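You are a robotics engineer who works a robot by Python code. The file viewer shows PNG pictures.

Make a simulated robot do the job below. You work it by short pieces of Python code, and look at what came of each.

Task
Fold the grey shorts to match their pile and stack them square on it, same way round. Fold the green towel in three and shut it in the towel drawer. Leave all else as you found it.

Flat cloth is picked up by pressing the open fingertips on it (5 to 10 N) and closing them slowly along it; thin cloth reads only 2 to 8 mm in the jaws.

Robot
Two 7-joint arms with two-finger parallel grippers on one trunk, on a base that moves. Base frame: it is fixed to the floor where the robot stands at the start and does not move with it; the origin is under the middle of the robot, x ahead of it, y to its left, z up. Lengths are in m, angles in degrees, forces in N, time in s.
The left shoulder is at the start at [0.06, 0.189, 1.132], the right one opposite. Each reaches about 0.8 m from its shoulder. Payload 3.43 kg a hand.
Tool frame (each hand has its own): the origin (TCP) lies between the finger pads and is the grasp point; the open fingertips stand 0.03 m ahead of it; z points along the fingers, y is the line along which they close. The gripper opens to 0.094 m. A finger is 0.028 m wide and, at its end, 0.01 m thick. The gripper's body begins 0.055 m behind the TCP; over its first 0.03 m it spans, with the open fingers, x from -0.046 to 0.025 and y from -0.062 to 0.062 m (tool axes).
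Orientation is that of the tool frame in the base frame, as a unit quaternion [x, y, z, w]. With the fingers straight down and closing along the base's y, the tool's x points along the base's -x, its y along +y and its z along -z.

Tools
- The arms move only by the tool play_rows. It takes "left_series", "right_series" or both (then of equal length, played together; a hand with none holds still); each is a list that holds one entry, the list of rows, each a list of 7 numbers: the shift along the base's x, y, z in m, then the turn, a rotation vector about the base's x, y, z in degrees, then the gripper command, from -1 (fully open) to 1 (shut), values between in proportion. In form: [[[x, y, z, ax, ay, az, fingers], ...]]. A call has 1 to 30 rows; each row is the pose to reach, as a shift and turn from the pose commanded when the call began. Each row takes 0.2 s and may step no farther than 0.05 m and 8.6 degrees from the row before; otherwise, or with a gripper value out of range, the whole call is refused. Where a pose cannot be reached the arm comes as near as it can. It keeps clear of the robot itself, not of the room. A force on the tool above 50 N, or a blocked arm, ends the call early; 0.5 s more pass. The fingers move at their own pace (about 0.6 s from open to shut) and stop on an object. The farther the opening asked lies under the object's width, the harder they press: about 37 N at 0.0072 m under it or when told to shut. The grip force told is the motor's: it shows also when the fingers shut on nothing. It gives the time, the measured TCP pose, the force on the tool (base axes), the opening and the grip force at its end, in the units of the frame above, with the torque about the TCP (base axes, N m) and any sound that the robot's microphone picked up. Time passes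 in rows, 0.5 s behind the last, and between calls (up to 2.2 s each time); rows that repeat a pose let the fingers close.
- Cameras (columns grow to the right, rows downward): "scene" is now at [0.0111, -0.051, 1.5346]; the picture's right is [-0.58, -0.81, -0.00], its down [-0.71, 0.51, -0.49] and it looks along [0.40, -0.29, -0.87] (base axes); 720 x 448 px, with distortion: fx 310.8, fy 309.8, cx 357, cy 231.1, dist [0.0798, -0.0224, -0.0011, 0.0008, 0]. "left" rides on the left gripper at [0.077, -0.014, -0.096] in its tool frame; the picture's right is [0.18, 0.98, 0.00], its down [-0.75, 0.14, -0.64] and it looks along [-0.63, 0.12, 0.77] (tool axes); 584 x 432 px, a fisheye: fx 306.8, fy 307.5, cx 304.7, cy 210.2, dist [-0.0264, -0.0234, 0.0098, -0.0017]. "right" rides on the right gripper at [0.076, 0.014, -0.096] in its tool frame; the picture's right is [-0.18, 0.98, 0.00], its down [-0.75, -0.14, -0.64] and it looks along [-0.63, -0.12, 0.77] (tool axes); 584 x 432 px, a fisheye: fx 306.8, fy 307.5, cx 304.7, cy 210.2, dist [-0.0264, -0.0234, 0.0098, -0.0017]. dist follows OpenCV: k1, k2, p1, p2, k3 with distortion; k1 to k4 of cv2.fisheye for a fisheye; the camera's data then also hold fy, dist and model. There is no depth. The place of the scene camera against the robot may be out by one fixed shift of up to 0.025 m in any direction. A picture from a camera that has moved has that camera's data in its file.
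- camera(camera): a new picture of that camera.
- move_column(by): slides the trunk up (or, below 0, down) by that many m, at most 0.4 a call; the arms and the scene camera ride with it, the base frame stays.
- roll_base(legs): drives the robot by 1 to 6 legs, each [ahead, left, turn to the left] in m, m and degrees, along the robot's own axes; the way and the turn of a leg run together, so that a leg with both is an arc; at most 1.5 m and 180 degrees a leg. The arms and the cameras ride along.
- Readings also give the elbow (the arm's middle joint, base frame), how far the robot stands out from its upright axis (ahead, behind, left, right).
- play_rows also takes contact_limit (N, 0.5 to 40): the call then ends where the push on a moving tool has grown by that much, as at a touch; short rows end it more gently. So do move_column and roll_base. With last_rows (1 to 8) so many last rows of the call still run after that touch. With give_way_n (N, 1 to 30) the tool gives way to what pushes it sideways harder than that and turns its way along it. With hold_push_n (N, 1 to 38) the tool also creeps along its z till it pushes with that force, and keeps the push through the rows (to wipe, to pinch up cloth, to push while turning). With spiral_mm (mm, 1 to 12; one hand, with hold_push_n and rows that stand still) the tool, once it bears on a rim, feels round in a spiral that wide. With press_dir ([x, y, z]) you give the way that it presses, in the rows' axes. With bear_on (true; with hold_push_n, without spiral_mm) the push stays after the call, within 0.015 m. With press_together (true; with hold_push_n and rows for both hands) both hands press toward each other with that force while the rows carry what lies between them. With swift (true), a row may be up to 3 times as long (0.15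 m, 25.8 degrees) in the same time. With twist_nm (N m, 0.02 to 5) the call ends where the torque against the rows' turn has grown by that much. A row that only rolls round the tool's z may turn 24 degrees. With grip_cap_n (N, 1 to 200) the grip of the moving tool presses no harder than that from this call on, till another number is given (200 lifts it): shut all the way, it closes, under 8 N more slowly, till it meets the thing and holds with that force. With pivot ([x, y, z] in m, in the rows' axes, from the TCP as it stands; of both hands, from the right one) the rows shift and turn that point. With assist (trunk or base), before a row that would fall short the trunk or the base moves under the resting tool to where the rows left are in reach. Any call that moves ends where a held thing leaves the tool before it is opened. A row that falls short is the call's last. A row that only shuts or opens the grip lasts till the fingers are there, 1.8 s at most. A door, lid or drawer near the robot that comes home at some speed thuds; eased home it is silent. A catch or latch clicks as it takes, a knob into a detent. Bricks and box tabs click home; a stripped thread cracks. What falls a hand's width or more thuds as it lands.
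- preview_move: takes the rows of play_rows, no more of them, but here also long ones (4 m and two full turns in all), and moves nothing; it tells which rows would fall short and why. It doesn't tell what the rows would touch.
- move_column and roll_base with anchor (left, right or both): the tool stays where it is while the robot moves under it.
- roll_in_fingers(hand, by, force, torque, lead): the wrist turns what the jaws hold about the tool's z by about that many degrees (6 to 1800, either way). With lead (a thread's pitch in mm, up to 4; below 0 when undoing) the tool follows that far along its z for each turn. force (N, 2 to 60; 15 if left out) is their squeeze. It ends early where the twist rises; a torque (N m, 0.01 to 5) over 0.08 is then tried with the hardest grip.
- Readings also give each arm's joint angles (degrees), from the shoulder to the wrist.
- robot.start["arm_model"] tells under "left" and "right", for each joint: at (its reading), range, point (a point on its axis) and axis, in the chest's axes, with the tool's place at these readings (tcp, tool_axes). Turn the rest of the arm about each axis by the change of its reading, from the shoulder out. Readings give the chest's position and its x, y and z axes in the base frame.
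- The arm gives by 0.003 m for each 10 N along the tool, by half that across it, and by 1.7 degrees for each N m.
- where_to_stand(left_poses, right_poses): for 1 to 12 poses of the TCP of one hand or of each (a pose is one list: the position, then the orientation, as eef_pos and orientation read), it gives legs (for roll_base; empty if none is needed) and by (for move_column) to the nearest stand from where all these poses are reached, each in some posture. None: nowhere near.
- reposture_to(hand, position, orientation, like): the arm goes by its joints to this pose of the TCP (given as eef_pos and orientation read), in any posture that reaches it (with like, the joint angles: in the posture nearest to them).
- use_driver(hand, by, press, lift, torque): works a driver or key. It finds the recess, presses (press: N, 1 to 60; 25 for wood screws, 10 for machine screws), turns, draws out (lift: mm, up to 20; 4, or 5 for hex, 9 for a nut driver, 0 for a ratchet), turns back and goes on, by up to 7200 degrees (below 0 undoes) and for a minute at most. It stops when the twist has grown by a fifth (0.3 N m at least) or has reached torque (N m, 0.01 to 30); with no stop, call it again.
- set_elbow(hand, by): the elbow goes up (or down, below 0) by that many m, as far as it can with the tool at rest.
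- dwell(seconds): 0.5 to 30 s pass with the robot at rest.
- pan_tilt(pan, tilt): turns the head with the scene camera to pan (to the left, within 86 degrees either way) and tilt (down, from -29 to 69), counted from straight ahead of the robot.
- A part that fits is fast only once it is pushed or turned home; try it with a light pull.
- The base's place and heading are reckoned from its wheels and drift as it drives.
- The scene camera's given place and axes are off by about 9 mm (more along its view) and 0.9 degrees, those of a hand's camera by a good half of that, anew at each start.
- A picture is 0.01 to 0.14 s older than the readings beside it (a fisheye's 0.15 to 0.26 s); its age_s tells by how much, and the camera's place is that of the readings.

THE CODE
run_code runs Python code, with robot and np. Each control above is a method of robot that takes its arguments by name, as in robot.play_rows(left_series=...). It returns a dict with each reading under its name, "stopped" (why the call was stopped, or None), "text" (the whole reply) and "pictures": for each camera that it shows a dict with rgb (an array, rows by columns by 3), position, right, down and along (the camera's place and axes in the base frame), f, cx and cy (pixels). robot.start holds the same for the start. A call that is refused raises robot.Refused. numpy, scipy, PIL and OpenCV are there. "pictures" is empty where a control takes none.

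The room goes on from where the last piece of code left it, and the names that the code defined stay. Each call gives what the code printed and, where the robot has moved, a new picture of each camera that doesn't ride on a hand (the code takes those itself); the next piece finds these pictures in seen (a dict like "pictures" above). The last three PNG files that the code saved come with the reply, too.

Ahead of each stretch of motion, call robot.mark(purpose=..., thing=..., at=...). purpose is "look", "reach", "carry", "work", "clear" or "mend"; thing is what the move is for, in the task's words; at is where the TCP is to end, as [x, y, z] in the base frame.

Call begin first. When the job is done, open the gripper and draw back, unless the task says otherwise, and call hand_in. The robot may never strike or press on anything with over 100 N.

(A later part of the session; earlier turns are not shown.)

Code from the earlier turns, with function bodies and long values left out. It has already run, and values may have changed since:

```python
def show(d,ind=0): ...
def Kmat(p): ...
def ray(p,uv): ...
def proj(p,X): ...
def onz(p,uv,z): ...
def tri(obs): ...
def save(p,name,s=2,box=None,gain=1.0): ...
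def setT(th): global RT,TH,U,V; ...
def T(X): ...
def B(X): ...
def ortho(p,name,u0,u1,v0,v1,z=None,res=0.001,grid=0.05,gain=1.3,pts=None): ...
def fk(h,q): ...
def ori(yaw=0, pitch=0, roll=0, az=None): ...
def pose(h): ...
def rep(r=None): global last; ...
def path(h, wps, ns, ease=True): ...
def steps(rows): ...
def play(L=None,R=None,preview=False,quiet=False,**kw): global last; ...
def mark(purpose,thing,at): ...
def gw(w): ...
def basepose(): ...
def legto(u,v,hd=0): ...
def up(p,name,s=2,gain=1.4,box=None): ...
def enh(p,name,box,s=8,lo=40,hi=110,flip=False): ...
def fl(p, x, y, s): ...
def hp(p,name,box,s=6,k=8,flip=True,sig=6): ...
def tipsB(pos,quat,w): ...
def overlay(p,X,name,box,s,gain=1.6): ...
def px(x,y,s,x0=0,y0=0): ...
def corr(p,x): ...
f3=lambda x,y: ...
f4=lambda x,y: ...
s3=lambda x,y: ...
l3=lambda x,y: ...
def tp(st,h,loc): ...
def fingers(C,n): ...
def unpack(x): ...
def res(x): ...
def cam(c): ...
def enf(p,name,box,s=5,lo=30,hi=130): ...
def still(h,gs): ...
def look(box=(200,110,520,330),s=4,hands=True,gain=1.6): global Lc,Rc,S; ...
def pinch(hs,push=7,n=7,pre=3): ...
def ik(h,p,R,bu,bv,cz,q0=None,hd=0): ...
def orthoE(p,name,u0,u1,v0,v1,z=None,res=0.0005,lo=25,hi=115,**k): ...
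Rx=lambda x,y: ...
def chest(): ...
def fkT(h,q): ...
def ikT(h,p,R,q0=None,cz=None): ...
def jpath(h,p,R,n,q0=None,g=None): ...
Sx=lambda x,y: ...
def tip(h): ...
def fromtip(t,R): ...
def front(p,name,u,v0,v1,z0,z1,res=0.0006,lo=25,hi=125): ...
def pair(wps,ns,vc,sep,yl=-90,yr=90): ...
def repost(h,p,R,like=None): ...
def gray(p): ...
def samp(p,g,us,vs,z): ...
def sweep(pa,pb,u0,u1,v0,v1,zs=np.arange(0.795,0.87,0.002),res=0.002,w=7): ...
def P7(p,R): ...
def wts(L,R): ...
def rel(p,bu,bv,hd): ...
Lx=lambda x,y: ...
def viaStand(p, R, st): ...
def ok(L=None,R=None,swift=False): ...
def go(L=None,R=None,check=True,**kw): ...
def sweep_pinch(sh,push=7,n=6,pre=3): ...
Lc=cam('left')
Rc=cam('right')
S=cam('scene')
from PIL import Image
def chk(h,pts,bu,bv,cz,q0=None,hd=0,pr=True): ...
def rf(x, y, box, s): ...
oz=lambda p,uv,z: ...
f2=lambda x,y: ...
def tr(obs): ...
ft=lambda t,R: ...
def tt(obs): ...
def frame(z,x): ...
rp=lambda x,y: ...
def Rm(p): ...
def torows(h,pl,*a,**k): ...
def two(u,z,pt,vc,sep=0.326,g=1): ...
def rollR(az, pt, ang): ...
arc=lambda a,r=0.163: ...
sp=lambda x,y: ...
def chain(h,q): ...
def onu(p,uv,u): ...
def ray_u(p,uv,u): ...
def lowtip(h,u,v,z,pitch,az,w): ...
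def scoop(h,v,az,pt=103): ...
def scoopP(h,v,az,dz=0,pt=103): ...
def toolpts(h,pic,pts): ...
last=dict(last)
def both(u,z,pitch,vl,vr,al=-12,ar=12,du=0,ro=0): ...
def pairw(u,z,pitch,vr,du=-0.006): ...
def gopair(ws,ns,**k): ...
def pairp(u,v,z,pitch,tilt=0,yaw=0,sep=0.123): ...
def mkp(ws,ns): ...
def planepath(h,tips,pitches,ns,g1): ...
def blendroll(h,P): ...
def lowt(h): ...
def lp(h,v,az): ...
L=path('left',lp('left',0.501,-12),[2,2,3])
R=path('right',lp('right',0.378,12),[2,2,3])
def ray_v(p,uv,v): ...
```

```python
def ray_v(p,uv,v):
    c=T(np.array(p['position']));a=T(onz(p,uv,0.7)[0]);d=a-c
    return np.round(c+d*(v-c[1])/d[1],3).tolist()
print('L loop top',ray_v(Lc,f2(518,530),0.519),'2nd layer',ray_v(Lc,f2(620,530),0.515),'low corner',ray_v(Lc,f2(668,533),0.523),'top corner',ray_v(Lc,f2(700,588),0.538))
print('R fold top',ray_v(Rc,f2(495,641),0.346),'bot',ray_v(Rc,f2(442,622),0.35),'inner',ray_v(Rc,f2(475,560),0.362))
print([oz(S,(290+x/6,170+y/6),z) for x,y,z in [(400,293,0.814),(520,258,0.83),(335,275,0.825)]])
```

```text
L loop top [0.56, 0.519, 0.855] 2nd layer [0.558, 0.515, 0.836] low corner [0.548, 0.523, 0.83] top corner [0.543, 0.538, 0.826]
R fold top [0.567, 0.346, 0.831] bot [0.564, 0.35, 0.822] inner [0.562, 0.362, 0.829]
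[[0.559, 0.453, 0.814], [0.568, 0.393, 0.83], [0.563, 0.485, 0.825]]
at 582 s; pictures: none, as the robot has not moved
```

```python
mark('work','grey shorts',(0.50,0.44,0.83))
def cp(h,v,az):
    e=lowtip(h,0.579,v,0.826,83,az,0.005)
    return [lowtip(h,0.579,v,0.824,83,az,0.03),(e[0],e[1],1),(e[0],e[1],1)]
L=path('left',cp('left',0.499,-12),[2,3,2]);R=path('right',cp('right',0.3807,12),[2,3,2])
go(L,R)
l,r=both(0.53,0.826,83,0.502,0.379,al=-12,ar=12)
go(path('left',[l],[4]),path('right',[r],[4]))
look((290,110,450,270),6)
```

```text
t 583.8 stopped: None | base [0.1384, 0.4147, -18.5] chest z 1.1578
  left [0.5499 0.5045 0.8327] z [ 0.97 -0.21 -0.12] y [ 0.12 -0.02  0.99] F [-0.8  0.9  0.7] w 0.0068 gf 24.3 q [-16.2, 55.0, 73.6, 44.2, 4.1, -75.8, -90.4]
  right [0.5501 0.3751 0.8322] z [ 0.97  0.21 -0.12] y [-0.12 -0.02 -0.99] F [ 0.9 -0.2  0.1] w 0.0043 gf 36.8 q [-15.5, 58.0, 65.1, 53.5, 3.8, -79.7, -90.0]
  >> left joints allow a turn about the tool's z of: [80.0, -260.0]
  >> right joints allow a turn about the tool's z of: [260.0, -80.0]
  >> stops so far: 1
t 585.1 stopped: None | base [0.1384, 0.4147, -18.5] chest z 1.1577
  left [0.5009 0.5081 0.8298] z [ 0.97 -0.2  -0.12] y [ 0.12 -0.03  0.99] F [ 0.5 -1.4  0.6] w 0.0068 gf 24.2 q [-18.5, 51.4, 80.2, 48.7, 6.4, -83.5, -90.4]
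  right [0.5009 0.3729 0.8297] z [ 0.97  0.21 -0.13] y [-0.12 -0.03 -0.99] F [0.2 1.5 0.1] w 0.0043 gf 37.2 q [-18.0, 54.5, 71.4, 58.5, 6.1, -87.2, -89.7]
  >> left joints allow a turn about the tool's z of: [80.0, -260.0]
  >> right joints allow a turn about the tool's z of: [260.0, -80.0]
  >> stops so far: 1
at 585 s; pictures: scene, s.png, l.png, r.png
```

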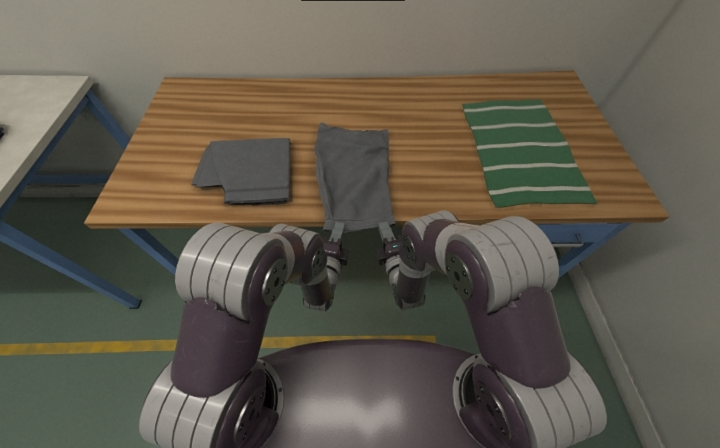

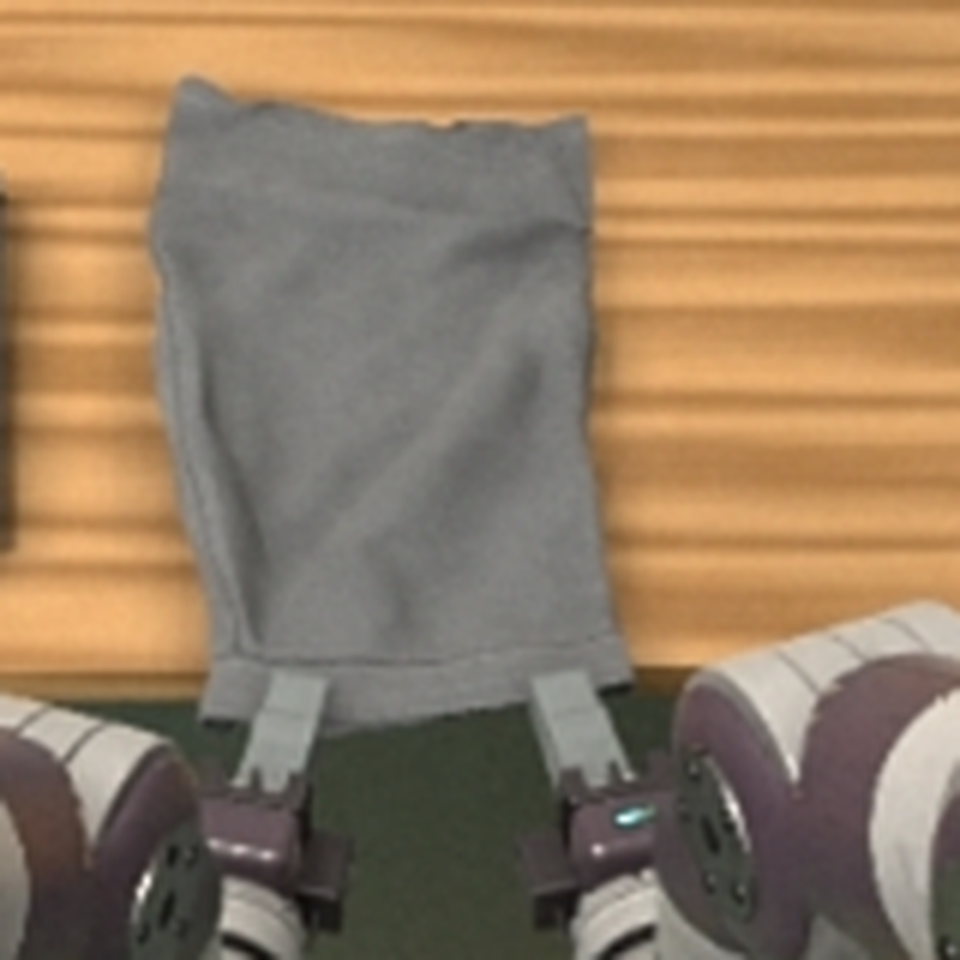

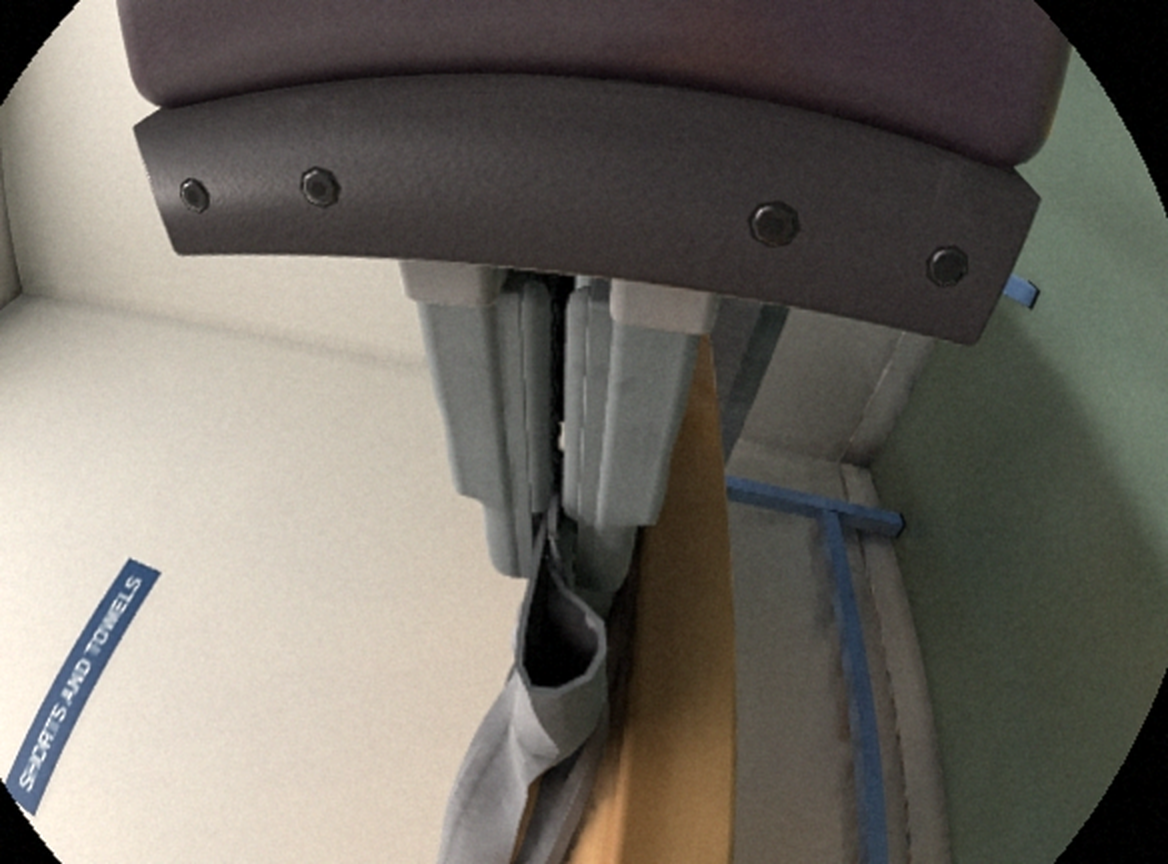

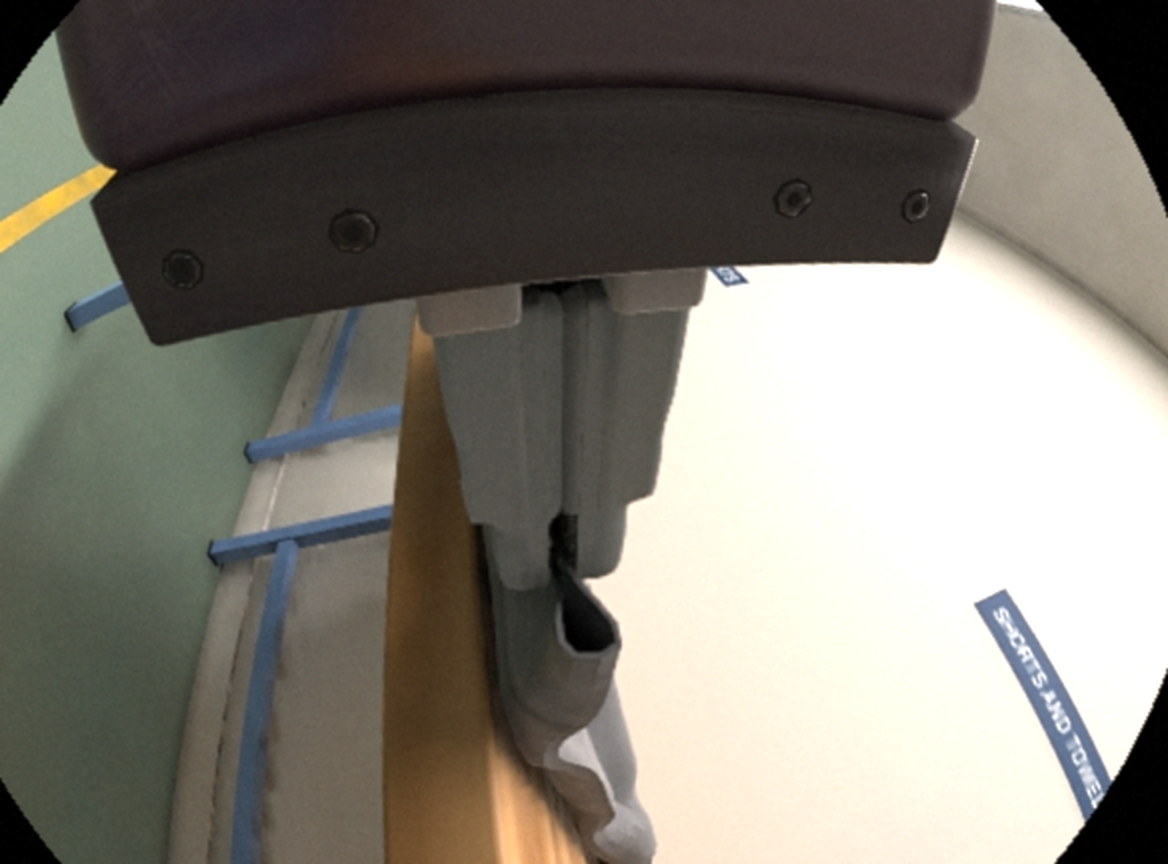

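```python
mark('work','grey shorts',(0.50,0.373,0.818))
l,r=both(0.53,0.814,83,0.502,0.379,al=-12,ar=12)
_,r1=both(0.508,0.814,83,0.502,0.379,al=-12,ar=12)
r2=(r1[0]+[0.002,0,-0.004],r1[1],gw(0.045));r3=(r[0]+[0.002,0,-0.004],r[1],gw(0.045))
L=path('left',[l,l],[2,9]);R=path('right',[r1,r2,r3,r,r],[2,2,2,3,2])
go(L,R)
look((290,110,450,270),6)
orthoE(S,'s.png',0.47,1.02,0.27,0.68,z=0.812,res=0.0006,lo=30,hi=130)
```

```text
t 587.4 stopped: None | base [0.1384, 0.4147, -18.5] chest z 1.1577
  left [0.5008 0.5084 0.8169] z [ 0.97 -0.2  -0.12] y [ 0.12 -0.02  0.99] F [0.1 0.  0.6] w 0.0068 gf 24.3 q [-18.4, 55.3, 78.9, 46.2, 6.1, -83.7, -89.9]
  right [0.5013 0.372  0.8177] z [ 0.97  0.21 -0.12] y [-0.12 -0.02 -0.99] F [ 0.6 -0.1 -0.2] w 0.0027 gf 37.2 q [-17.7, 58.2, 70.4, 55.8, 5.8, -87.5, -89.3]
  >> left joints allow a turn about the tool's z of: [80.0, -260.0]
  >> right joints allow a turn about the tool's z of: [260.0, -80.0]
  >> stops so far: 1
at 587 s; pictures: scene, l.png, r.png, s.png
```

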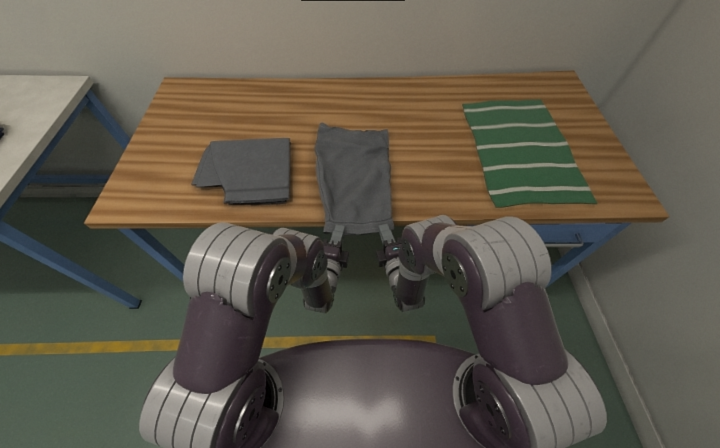

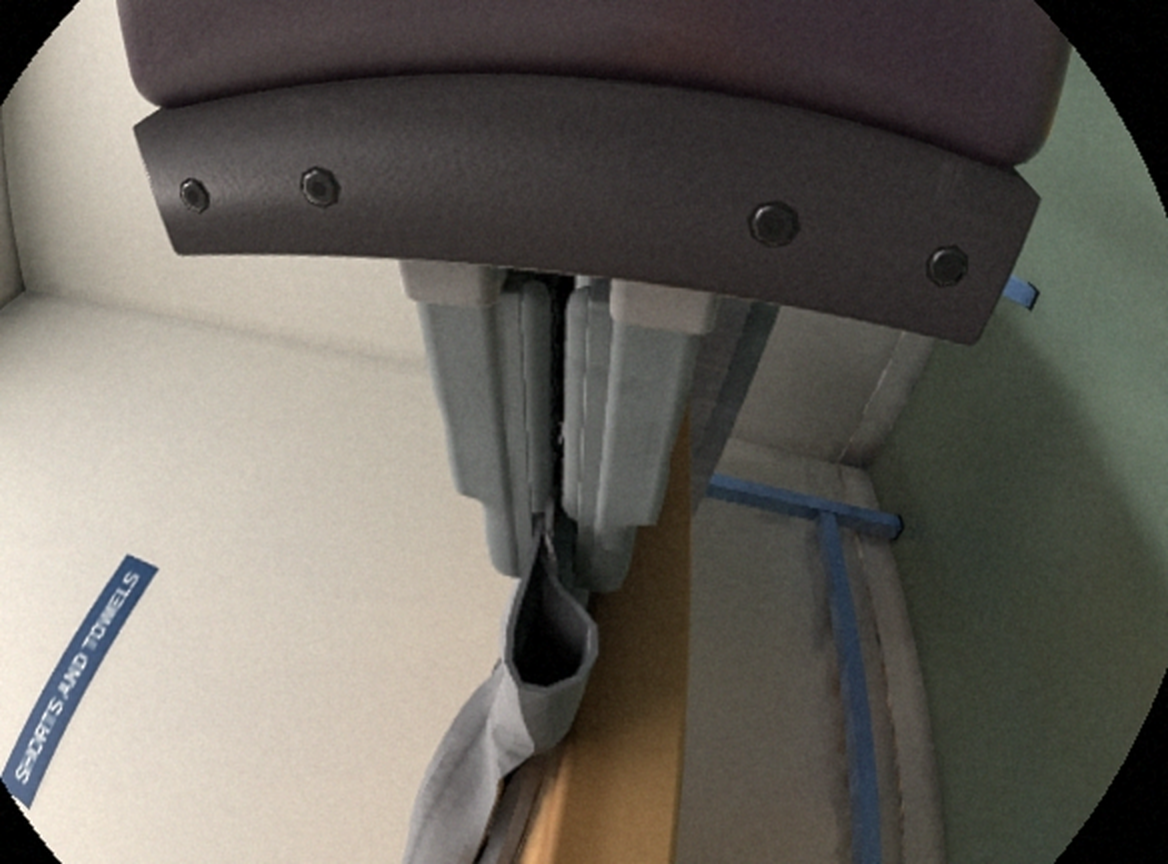

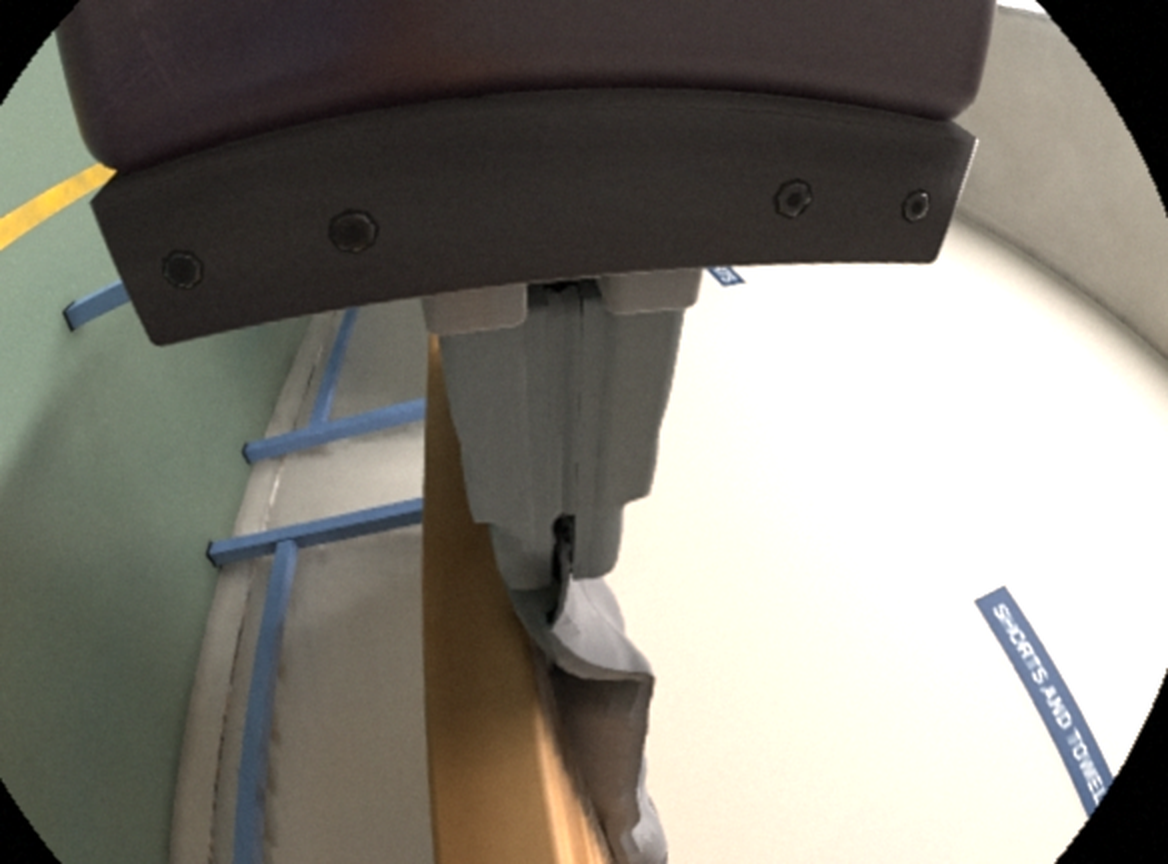

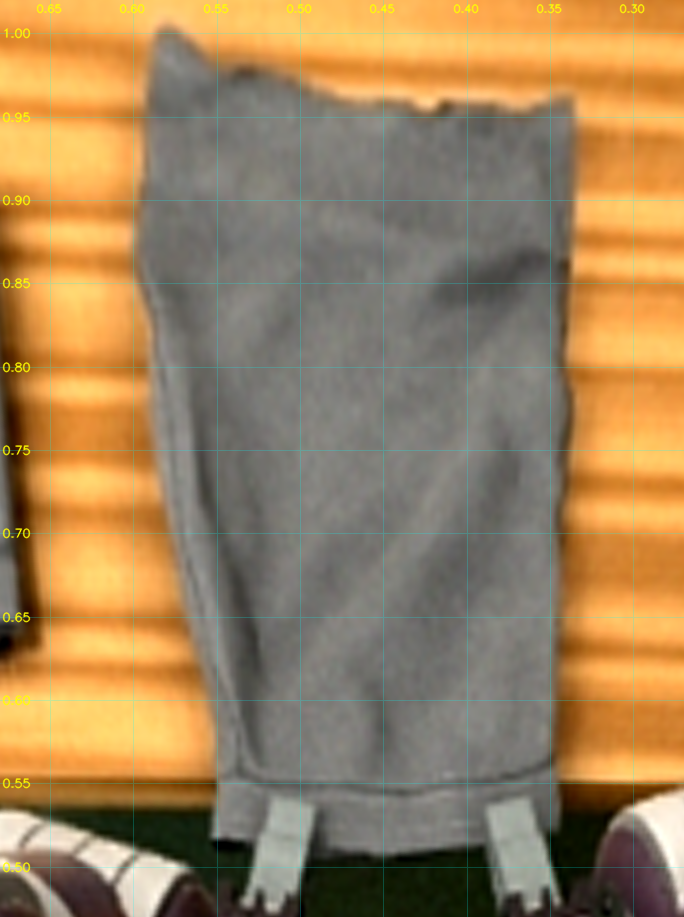

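```python
ims=[cam('right')['rgb'].astype(float) for _ in range(6)]
a=np.mean(ims,0)[::-1,::-1][230:400,220:360]
a=np.clip((a/160)**0.7*255,0,255).astype(np.uint8)
Image.fromarray(a).resize((140*7,170*7),Image.BICUBIC).save('a.png')
ims=[cam('scene')['rgb'].astype(float) for _ in range(6)]
a=np.mean(ims,0)[205:255,315:405]
a=np.clip((a-20)/110*255,0,255).astype(np.uint8)
Image.fromarray(a).resize((90*12,50*12),Image.BICUBIC).save('b.png')
```

```text
at 587 s; pictures: a.png, b.png
```

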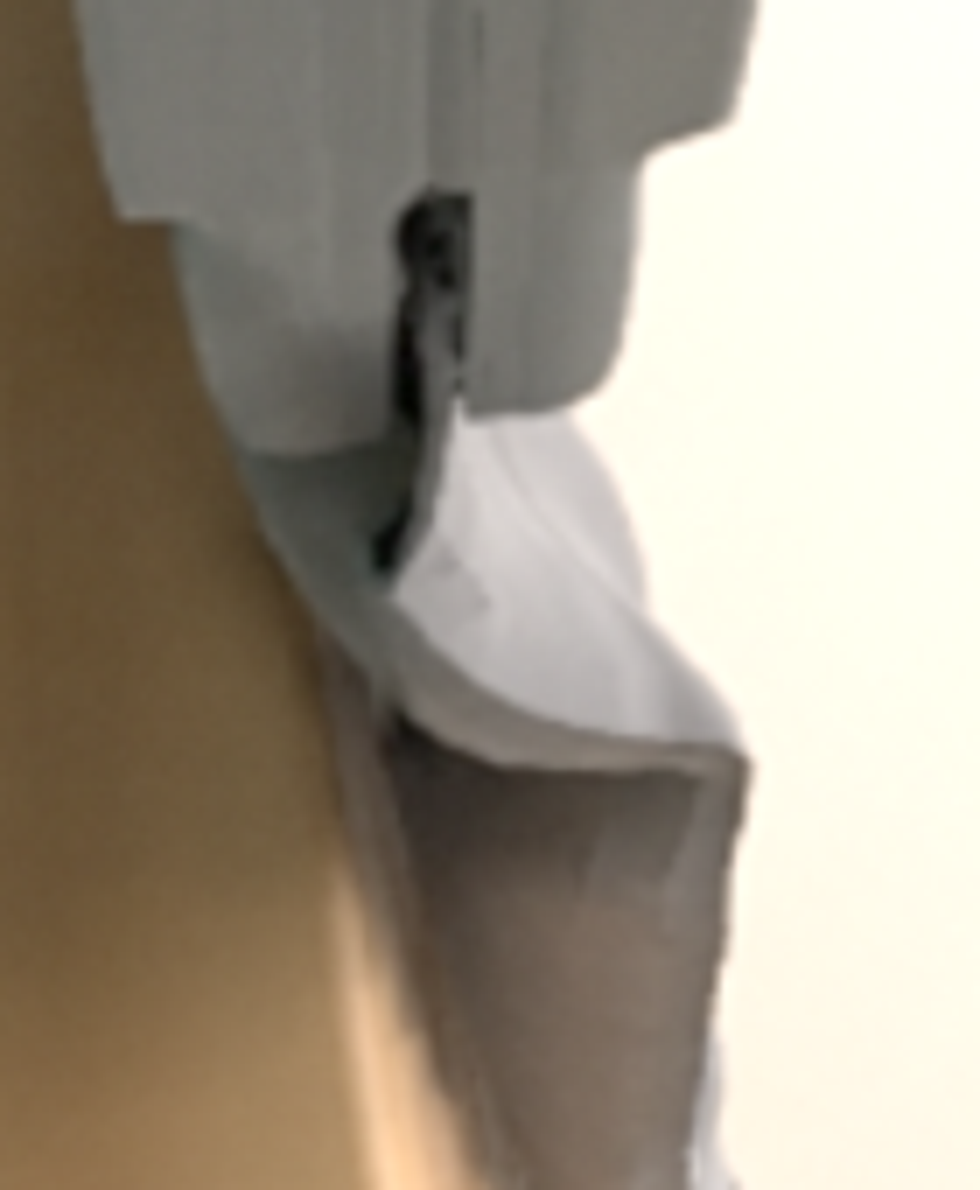

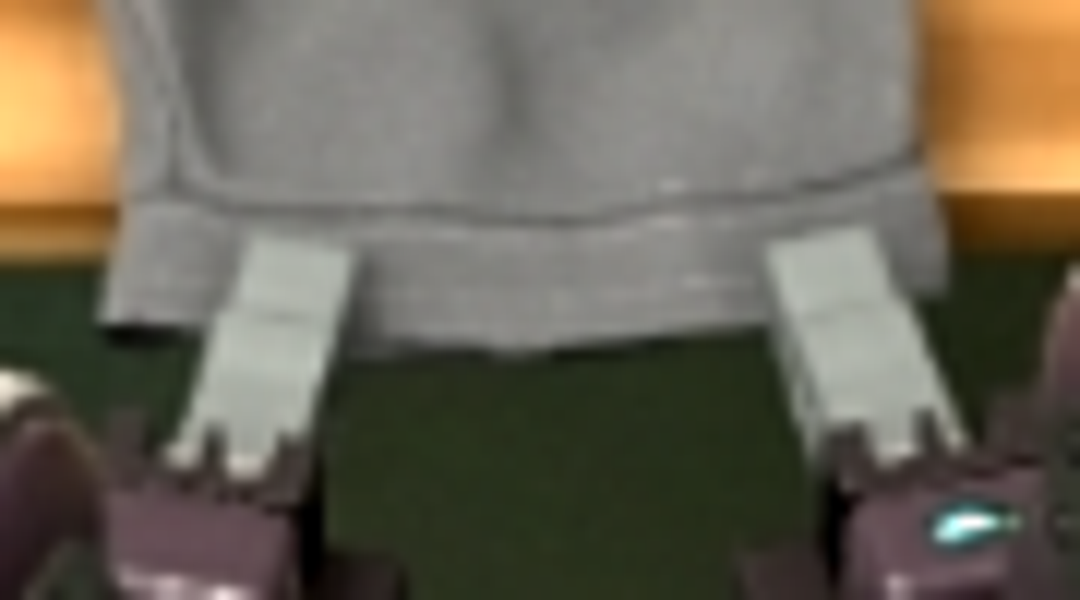

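```python
mark('mend','grey shorts',(0.505,0.373,0.81))
R=path('right',[lowtip('right',0.522,0.378,0.785,86,12,0.05),lowtip('right',0.527,0.379,0.760,90,12,0.088)],[2,2])
go(None,R)
look((290,110,450,270),6)
```

```text
t 588.7 stopped: None | base [0.1384, 0.4147, -18.5] chest z 1.1578
  left [0.5008 0.5084 0.8169] z [ 0.97 -0.2  -0.12] y [ 0.12 -0.02  0.99] F [-0.2  0.   0.6] w 0.0068 gf 24.0 q [-18.4, 55.3, 78.9, 46.2, 6.1, -83.7, -89.9]
  right [0.497  0.373  0.8042] z [0.98 0.2  0.  ] y [ 0. -0. -1.] F [ 0.9 -0.  -0.1] w 0.0879 gf 0.0 q [-18.7, 68.5, 68.3, 47.4, 7.3, -94.3, -89.6]
  >> right joints allow a turn about the tool's z of: [260.0, -80.0]
  >> stops so far: 1
at 589 s; pictures: scene, s.png, l.png, r.png
```

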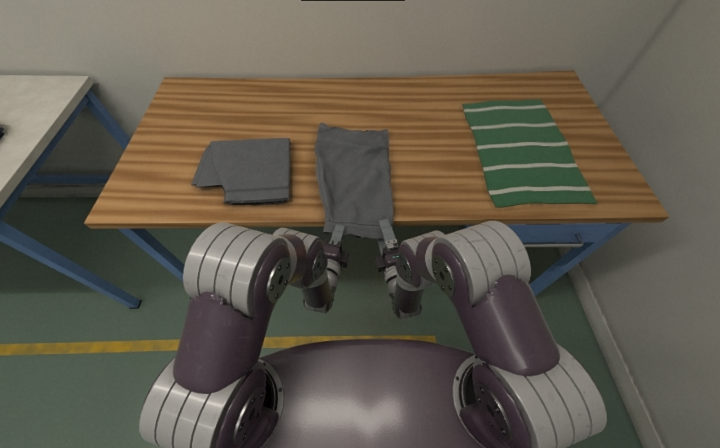

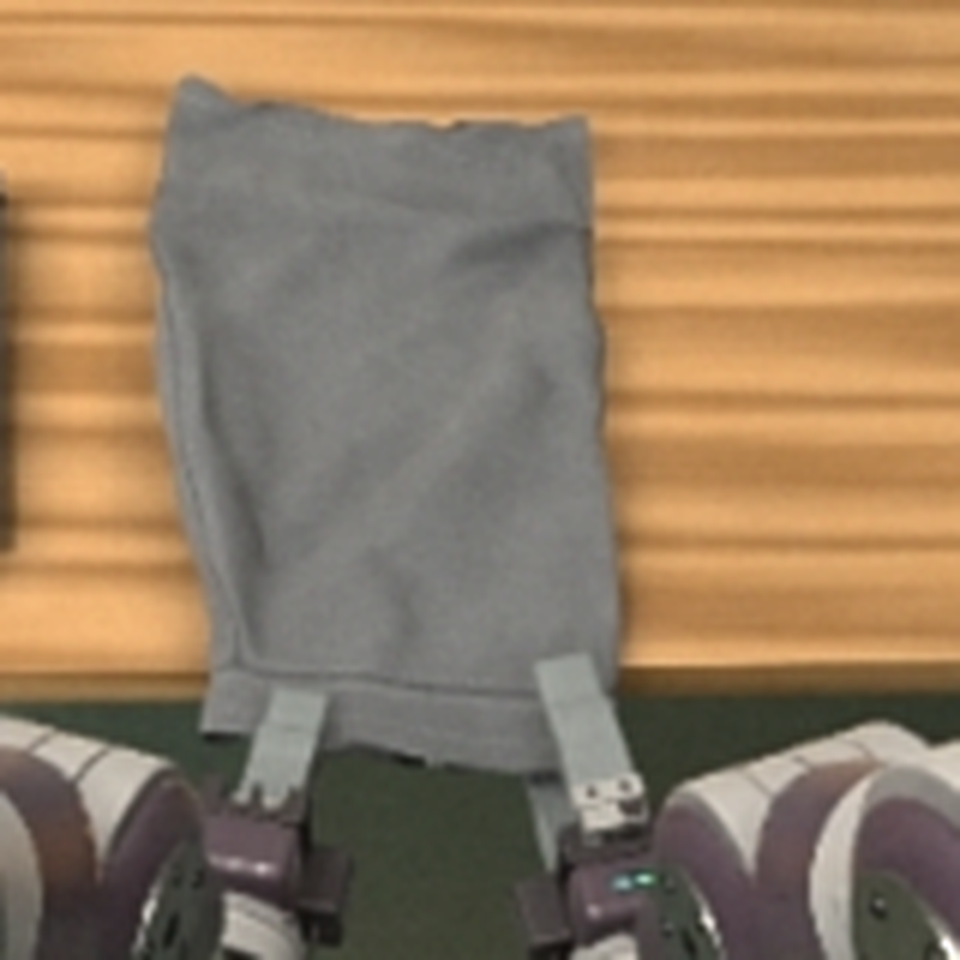

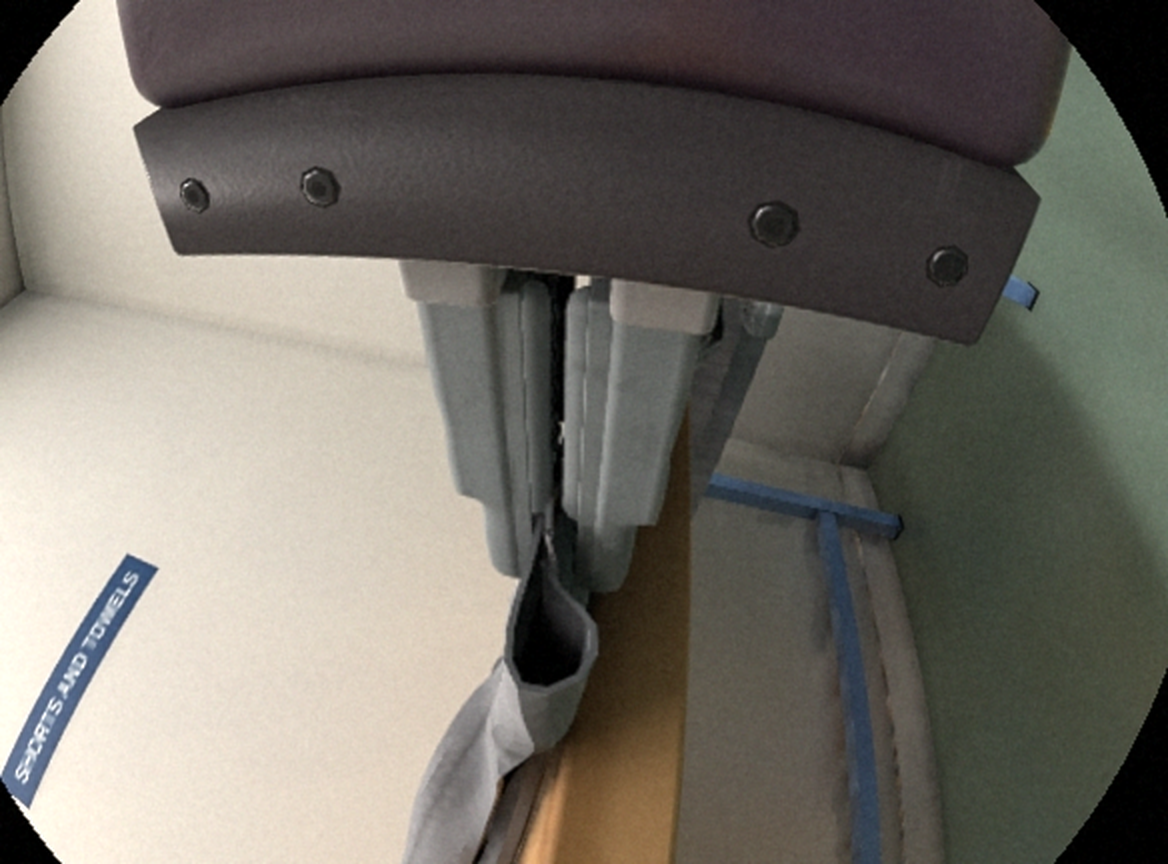

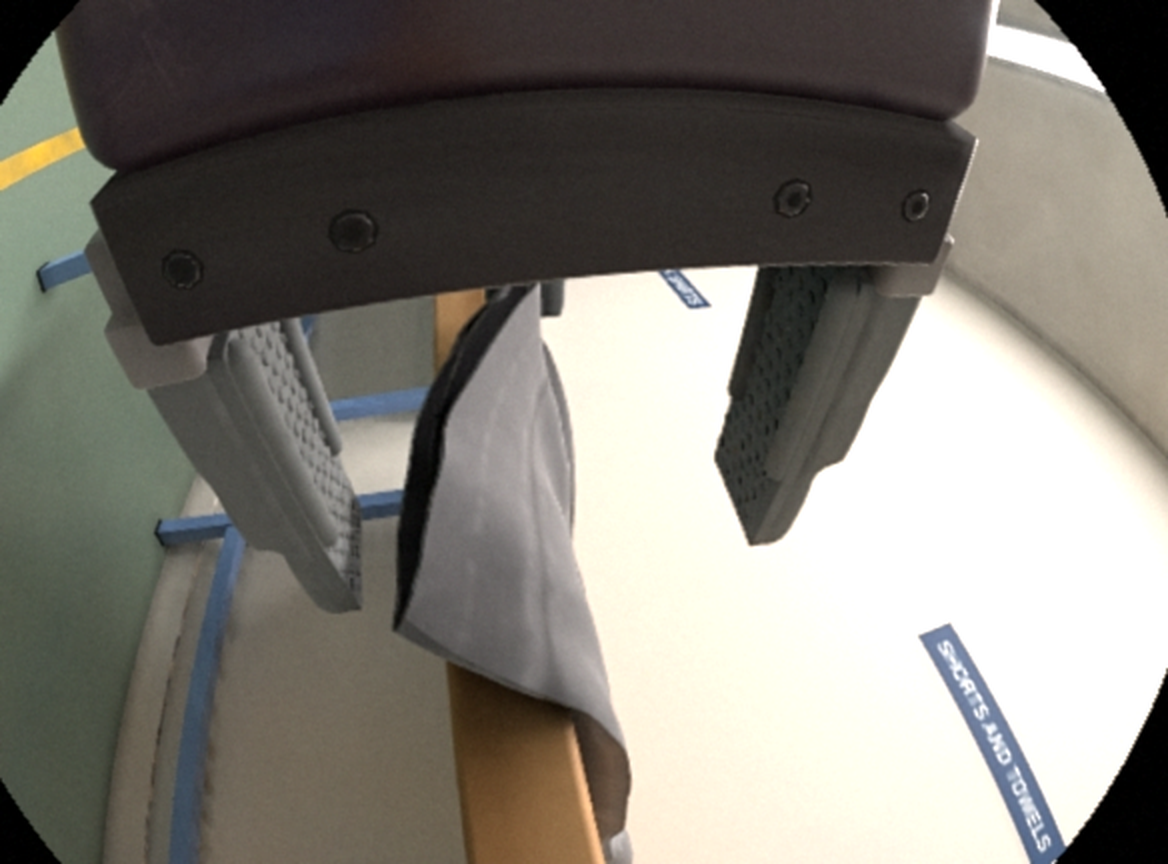

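```python
R=path('right',[lowtip('right',0.556,0.381,0.754,96,12,0.092),lowtip('right',0.552,0.381,0.778,94,12,0.088),lowtip('right',0.542,0.380,0.799,88,12,0.07),lowtip('right',0.534,0.379,0.812,83,12,0.045)],[2,2,2,2])
go(None,R)
look((290,110,450,270),6)
```

```text
t 590.7 stopped: None | base [0.1384, 0.4147, -18.5] chest z 1.1577
  left [0.5008 0.5084 0.8169] z [ 0.97 -0.21 -0.12] y [ 0.12 -0.02  0.99] F [-0.1  0.4  0.5] w 0.0068 gf 24.3 q [-18.4, 55.3, 78.9, 46.2, 6.1, -83.7, -89.9]
  right [0.5076 0.3736 0.8378] z [ 0.97  0.21 -0.12] y [-0.12 -0.03 -0.99] F [ 1.3  0.  -0.3] w 0.0451 gf 0.6 q [-17.7, 52.8, 71.3, 59.1, 5.9, -86.1, -89.7]
  >> right joints allow a turn about the tool's z of: [260.0, -80.0]
  >> stops so far: 1
at 591 s; pictures: scene, s.png, l.png, r.png
```

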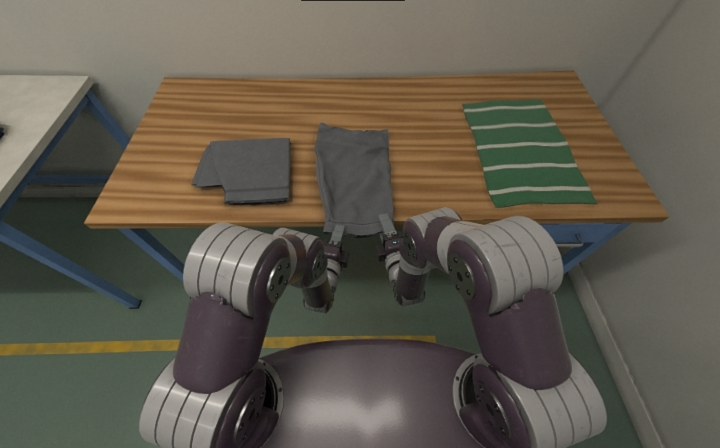

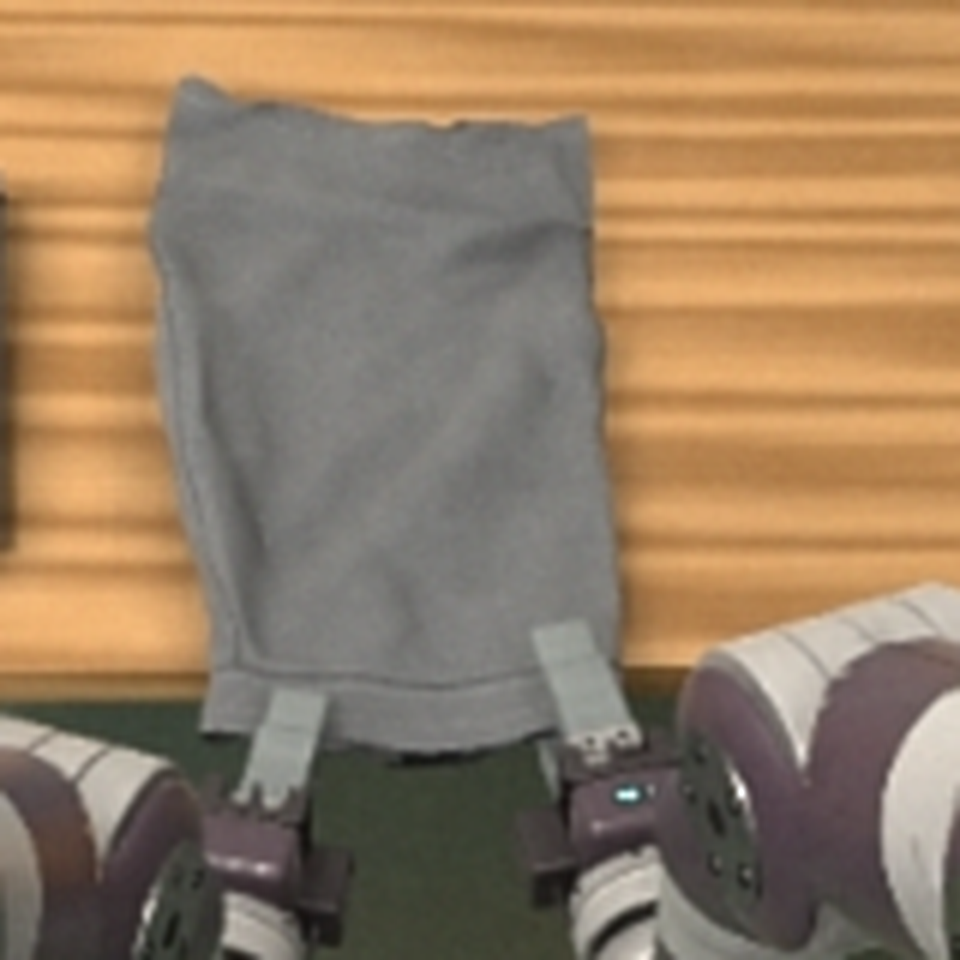

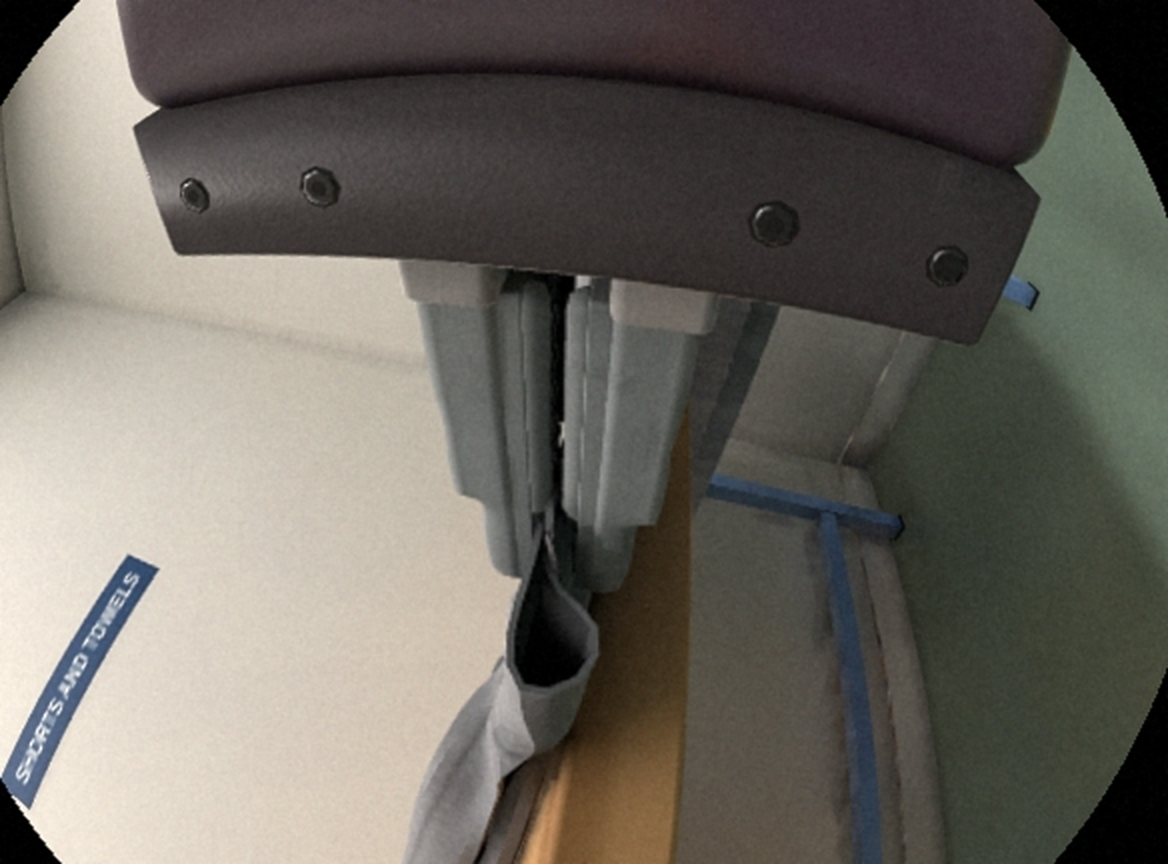

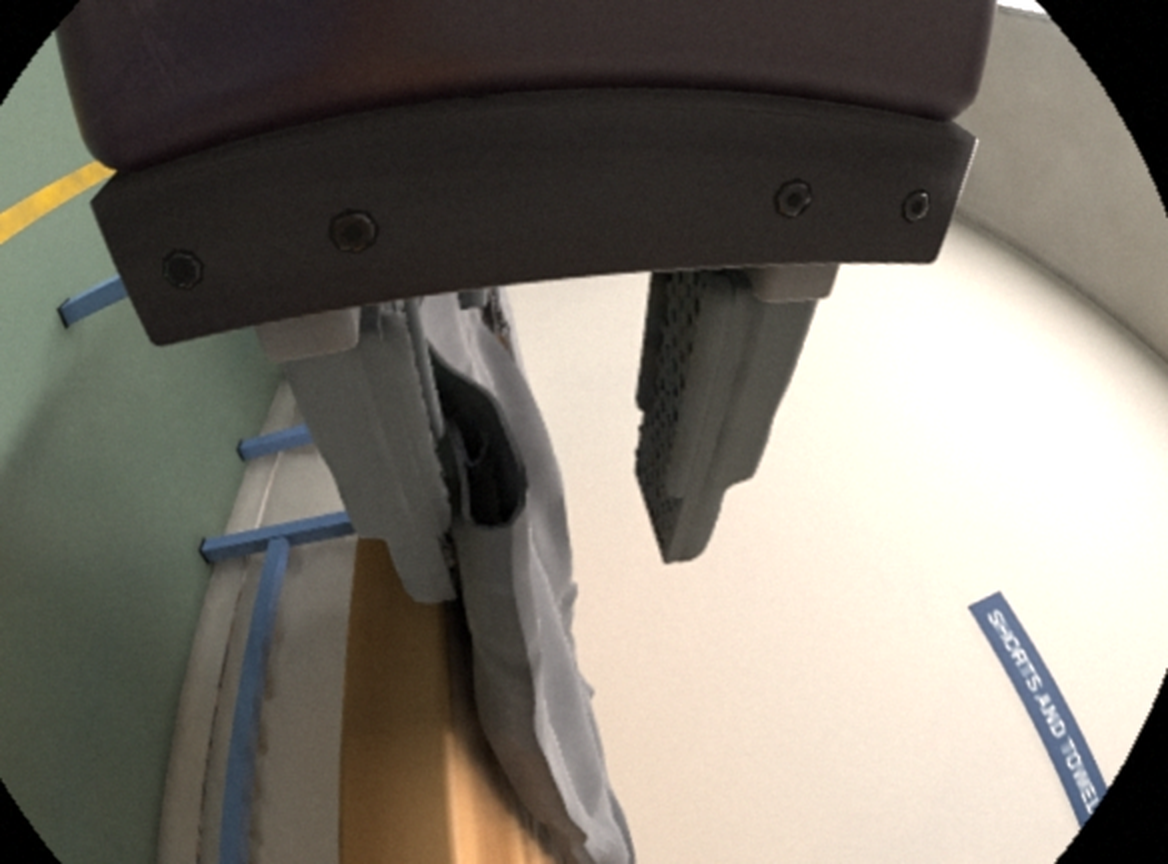

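```python
e=lowtip('right',0.534,0.379,0.814,83,12,0.005)
R=path('right',[(e[0],e[1],1),(e[0],e[1],1)],[4,1])
go(None,R)
mark('carry','grey shorts',(0.52,0.44,0.93))
l,r=both(0.545,0.92,78,0.505,0.376,al=-12,ar=12,du=-0.003)
go(path('left',[l],[4]),path('right',[r],[4]))
look((290,90,450,250),6)
```

```text
t 591.7 stopped: None | base [0.1384, 0.4147, -18.5] chest z 1.1577
  left [0.5008 0.5084 0.8169] z [ 0.97 -0.21 -0.12] y [ 0.12 -0.02  0.99] F [-0.1  0.6  0.5] w 0.0068 gf 24.1 q [-18.4, 55.3, 78.9, 46.2, 6.1, -83.7, -89.9]
  right [0.5053 0.3726 0.8195] z [ 0.97  0.21 -0.12] y [-0.12 -0.03 -0.99] F [ 0.8 -0.3  0. ] w 0.007 gf 25.6 q [-17.7, 57.8, 70.2, 55.6, 5.8, -86.7, -89.7]
  >> right joints allow a turn about the tool's z of: [260.0, -80.0]
  >> stops so far: 1
t 593.0 stopped: None | base [0.1384, 0.4147, -18.5] chest z 1.1577
  left [0.513  0.5112 0.9265] z [ 0.96 -0.21 -0.21] y [ 0.21 -0.04  0.98] F [-0.3  0.2  0.4] w 0.0068 gf 24.4 q [-16.7, 21.3, 81.9, 70.9, 4.4, -72.0, -90.1]
  right [0.5156 0.3699 0.9271] z [ 0.96  0.2  -0.21] y [-0.2  -0.04 -0.98] F [ 1.1  0.6 -0.3] w 0.007 gf 25.2 q [-16.5, 27.4, 71.8, 78.9, 5.0, -76.3, -90.2]
  >> left joints allow a turn about the tool's z of: [80.0, -260.0]
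  >> right joints allow a turn about the tool's z of: [260.0, -80.0]
  >> stops so far: 1
at 593 s; pictures: scene, s.png, l.png, r.png
```

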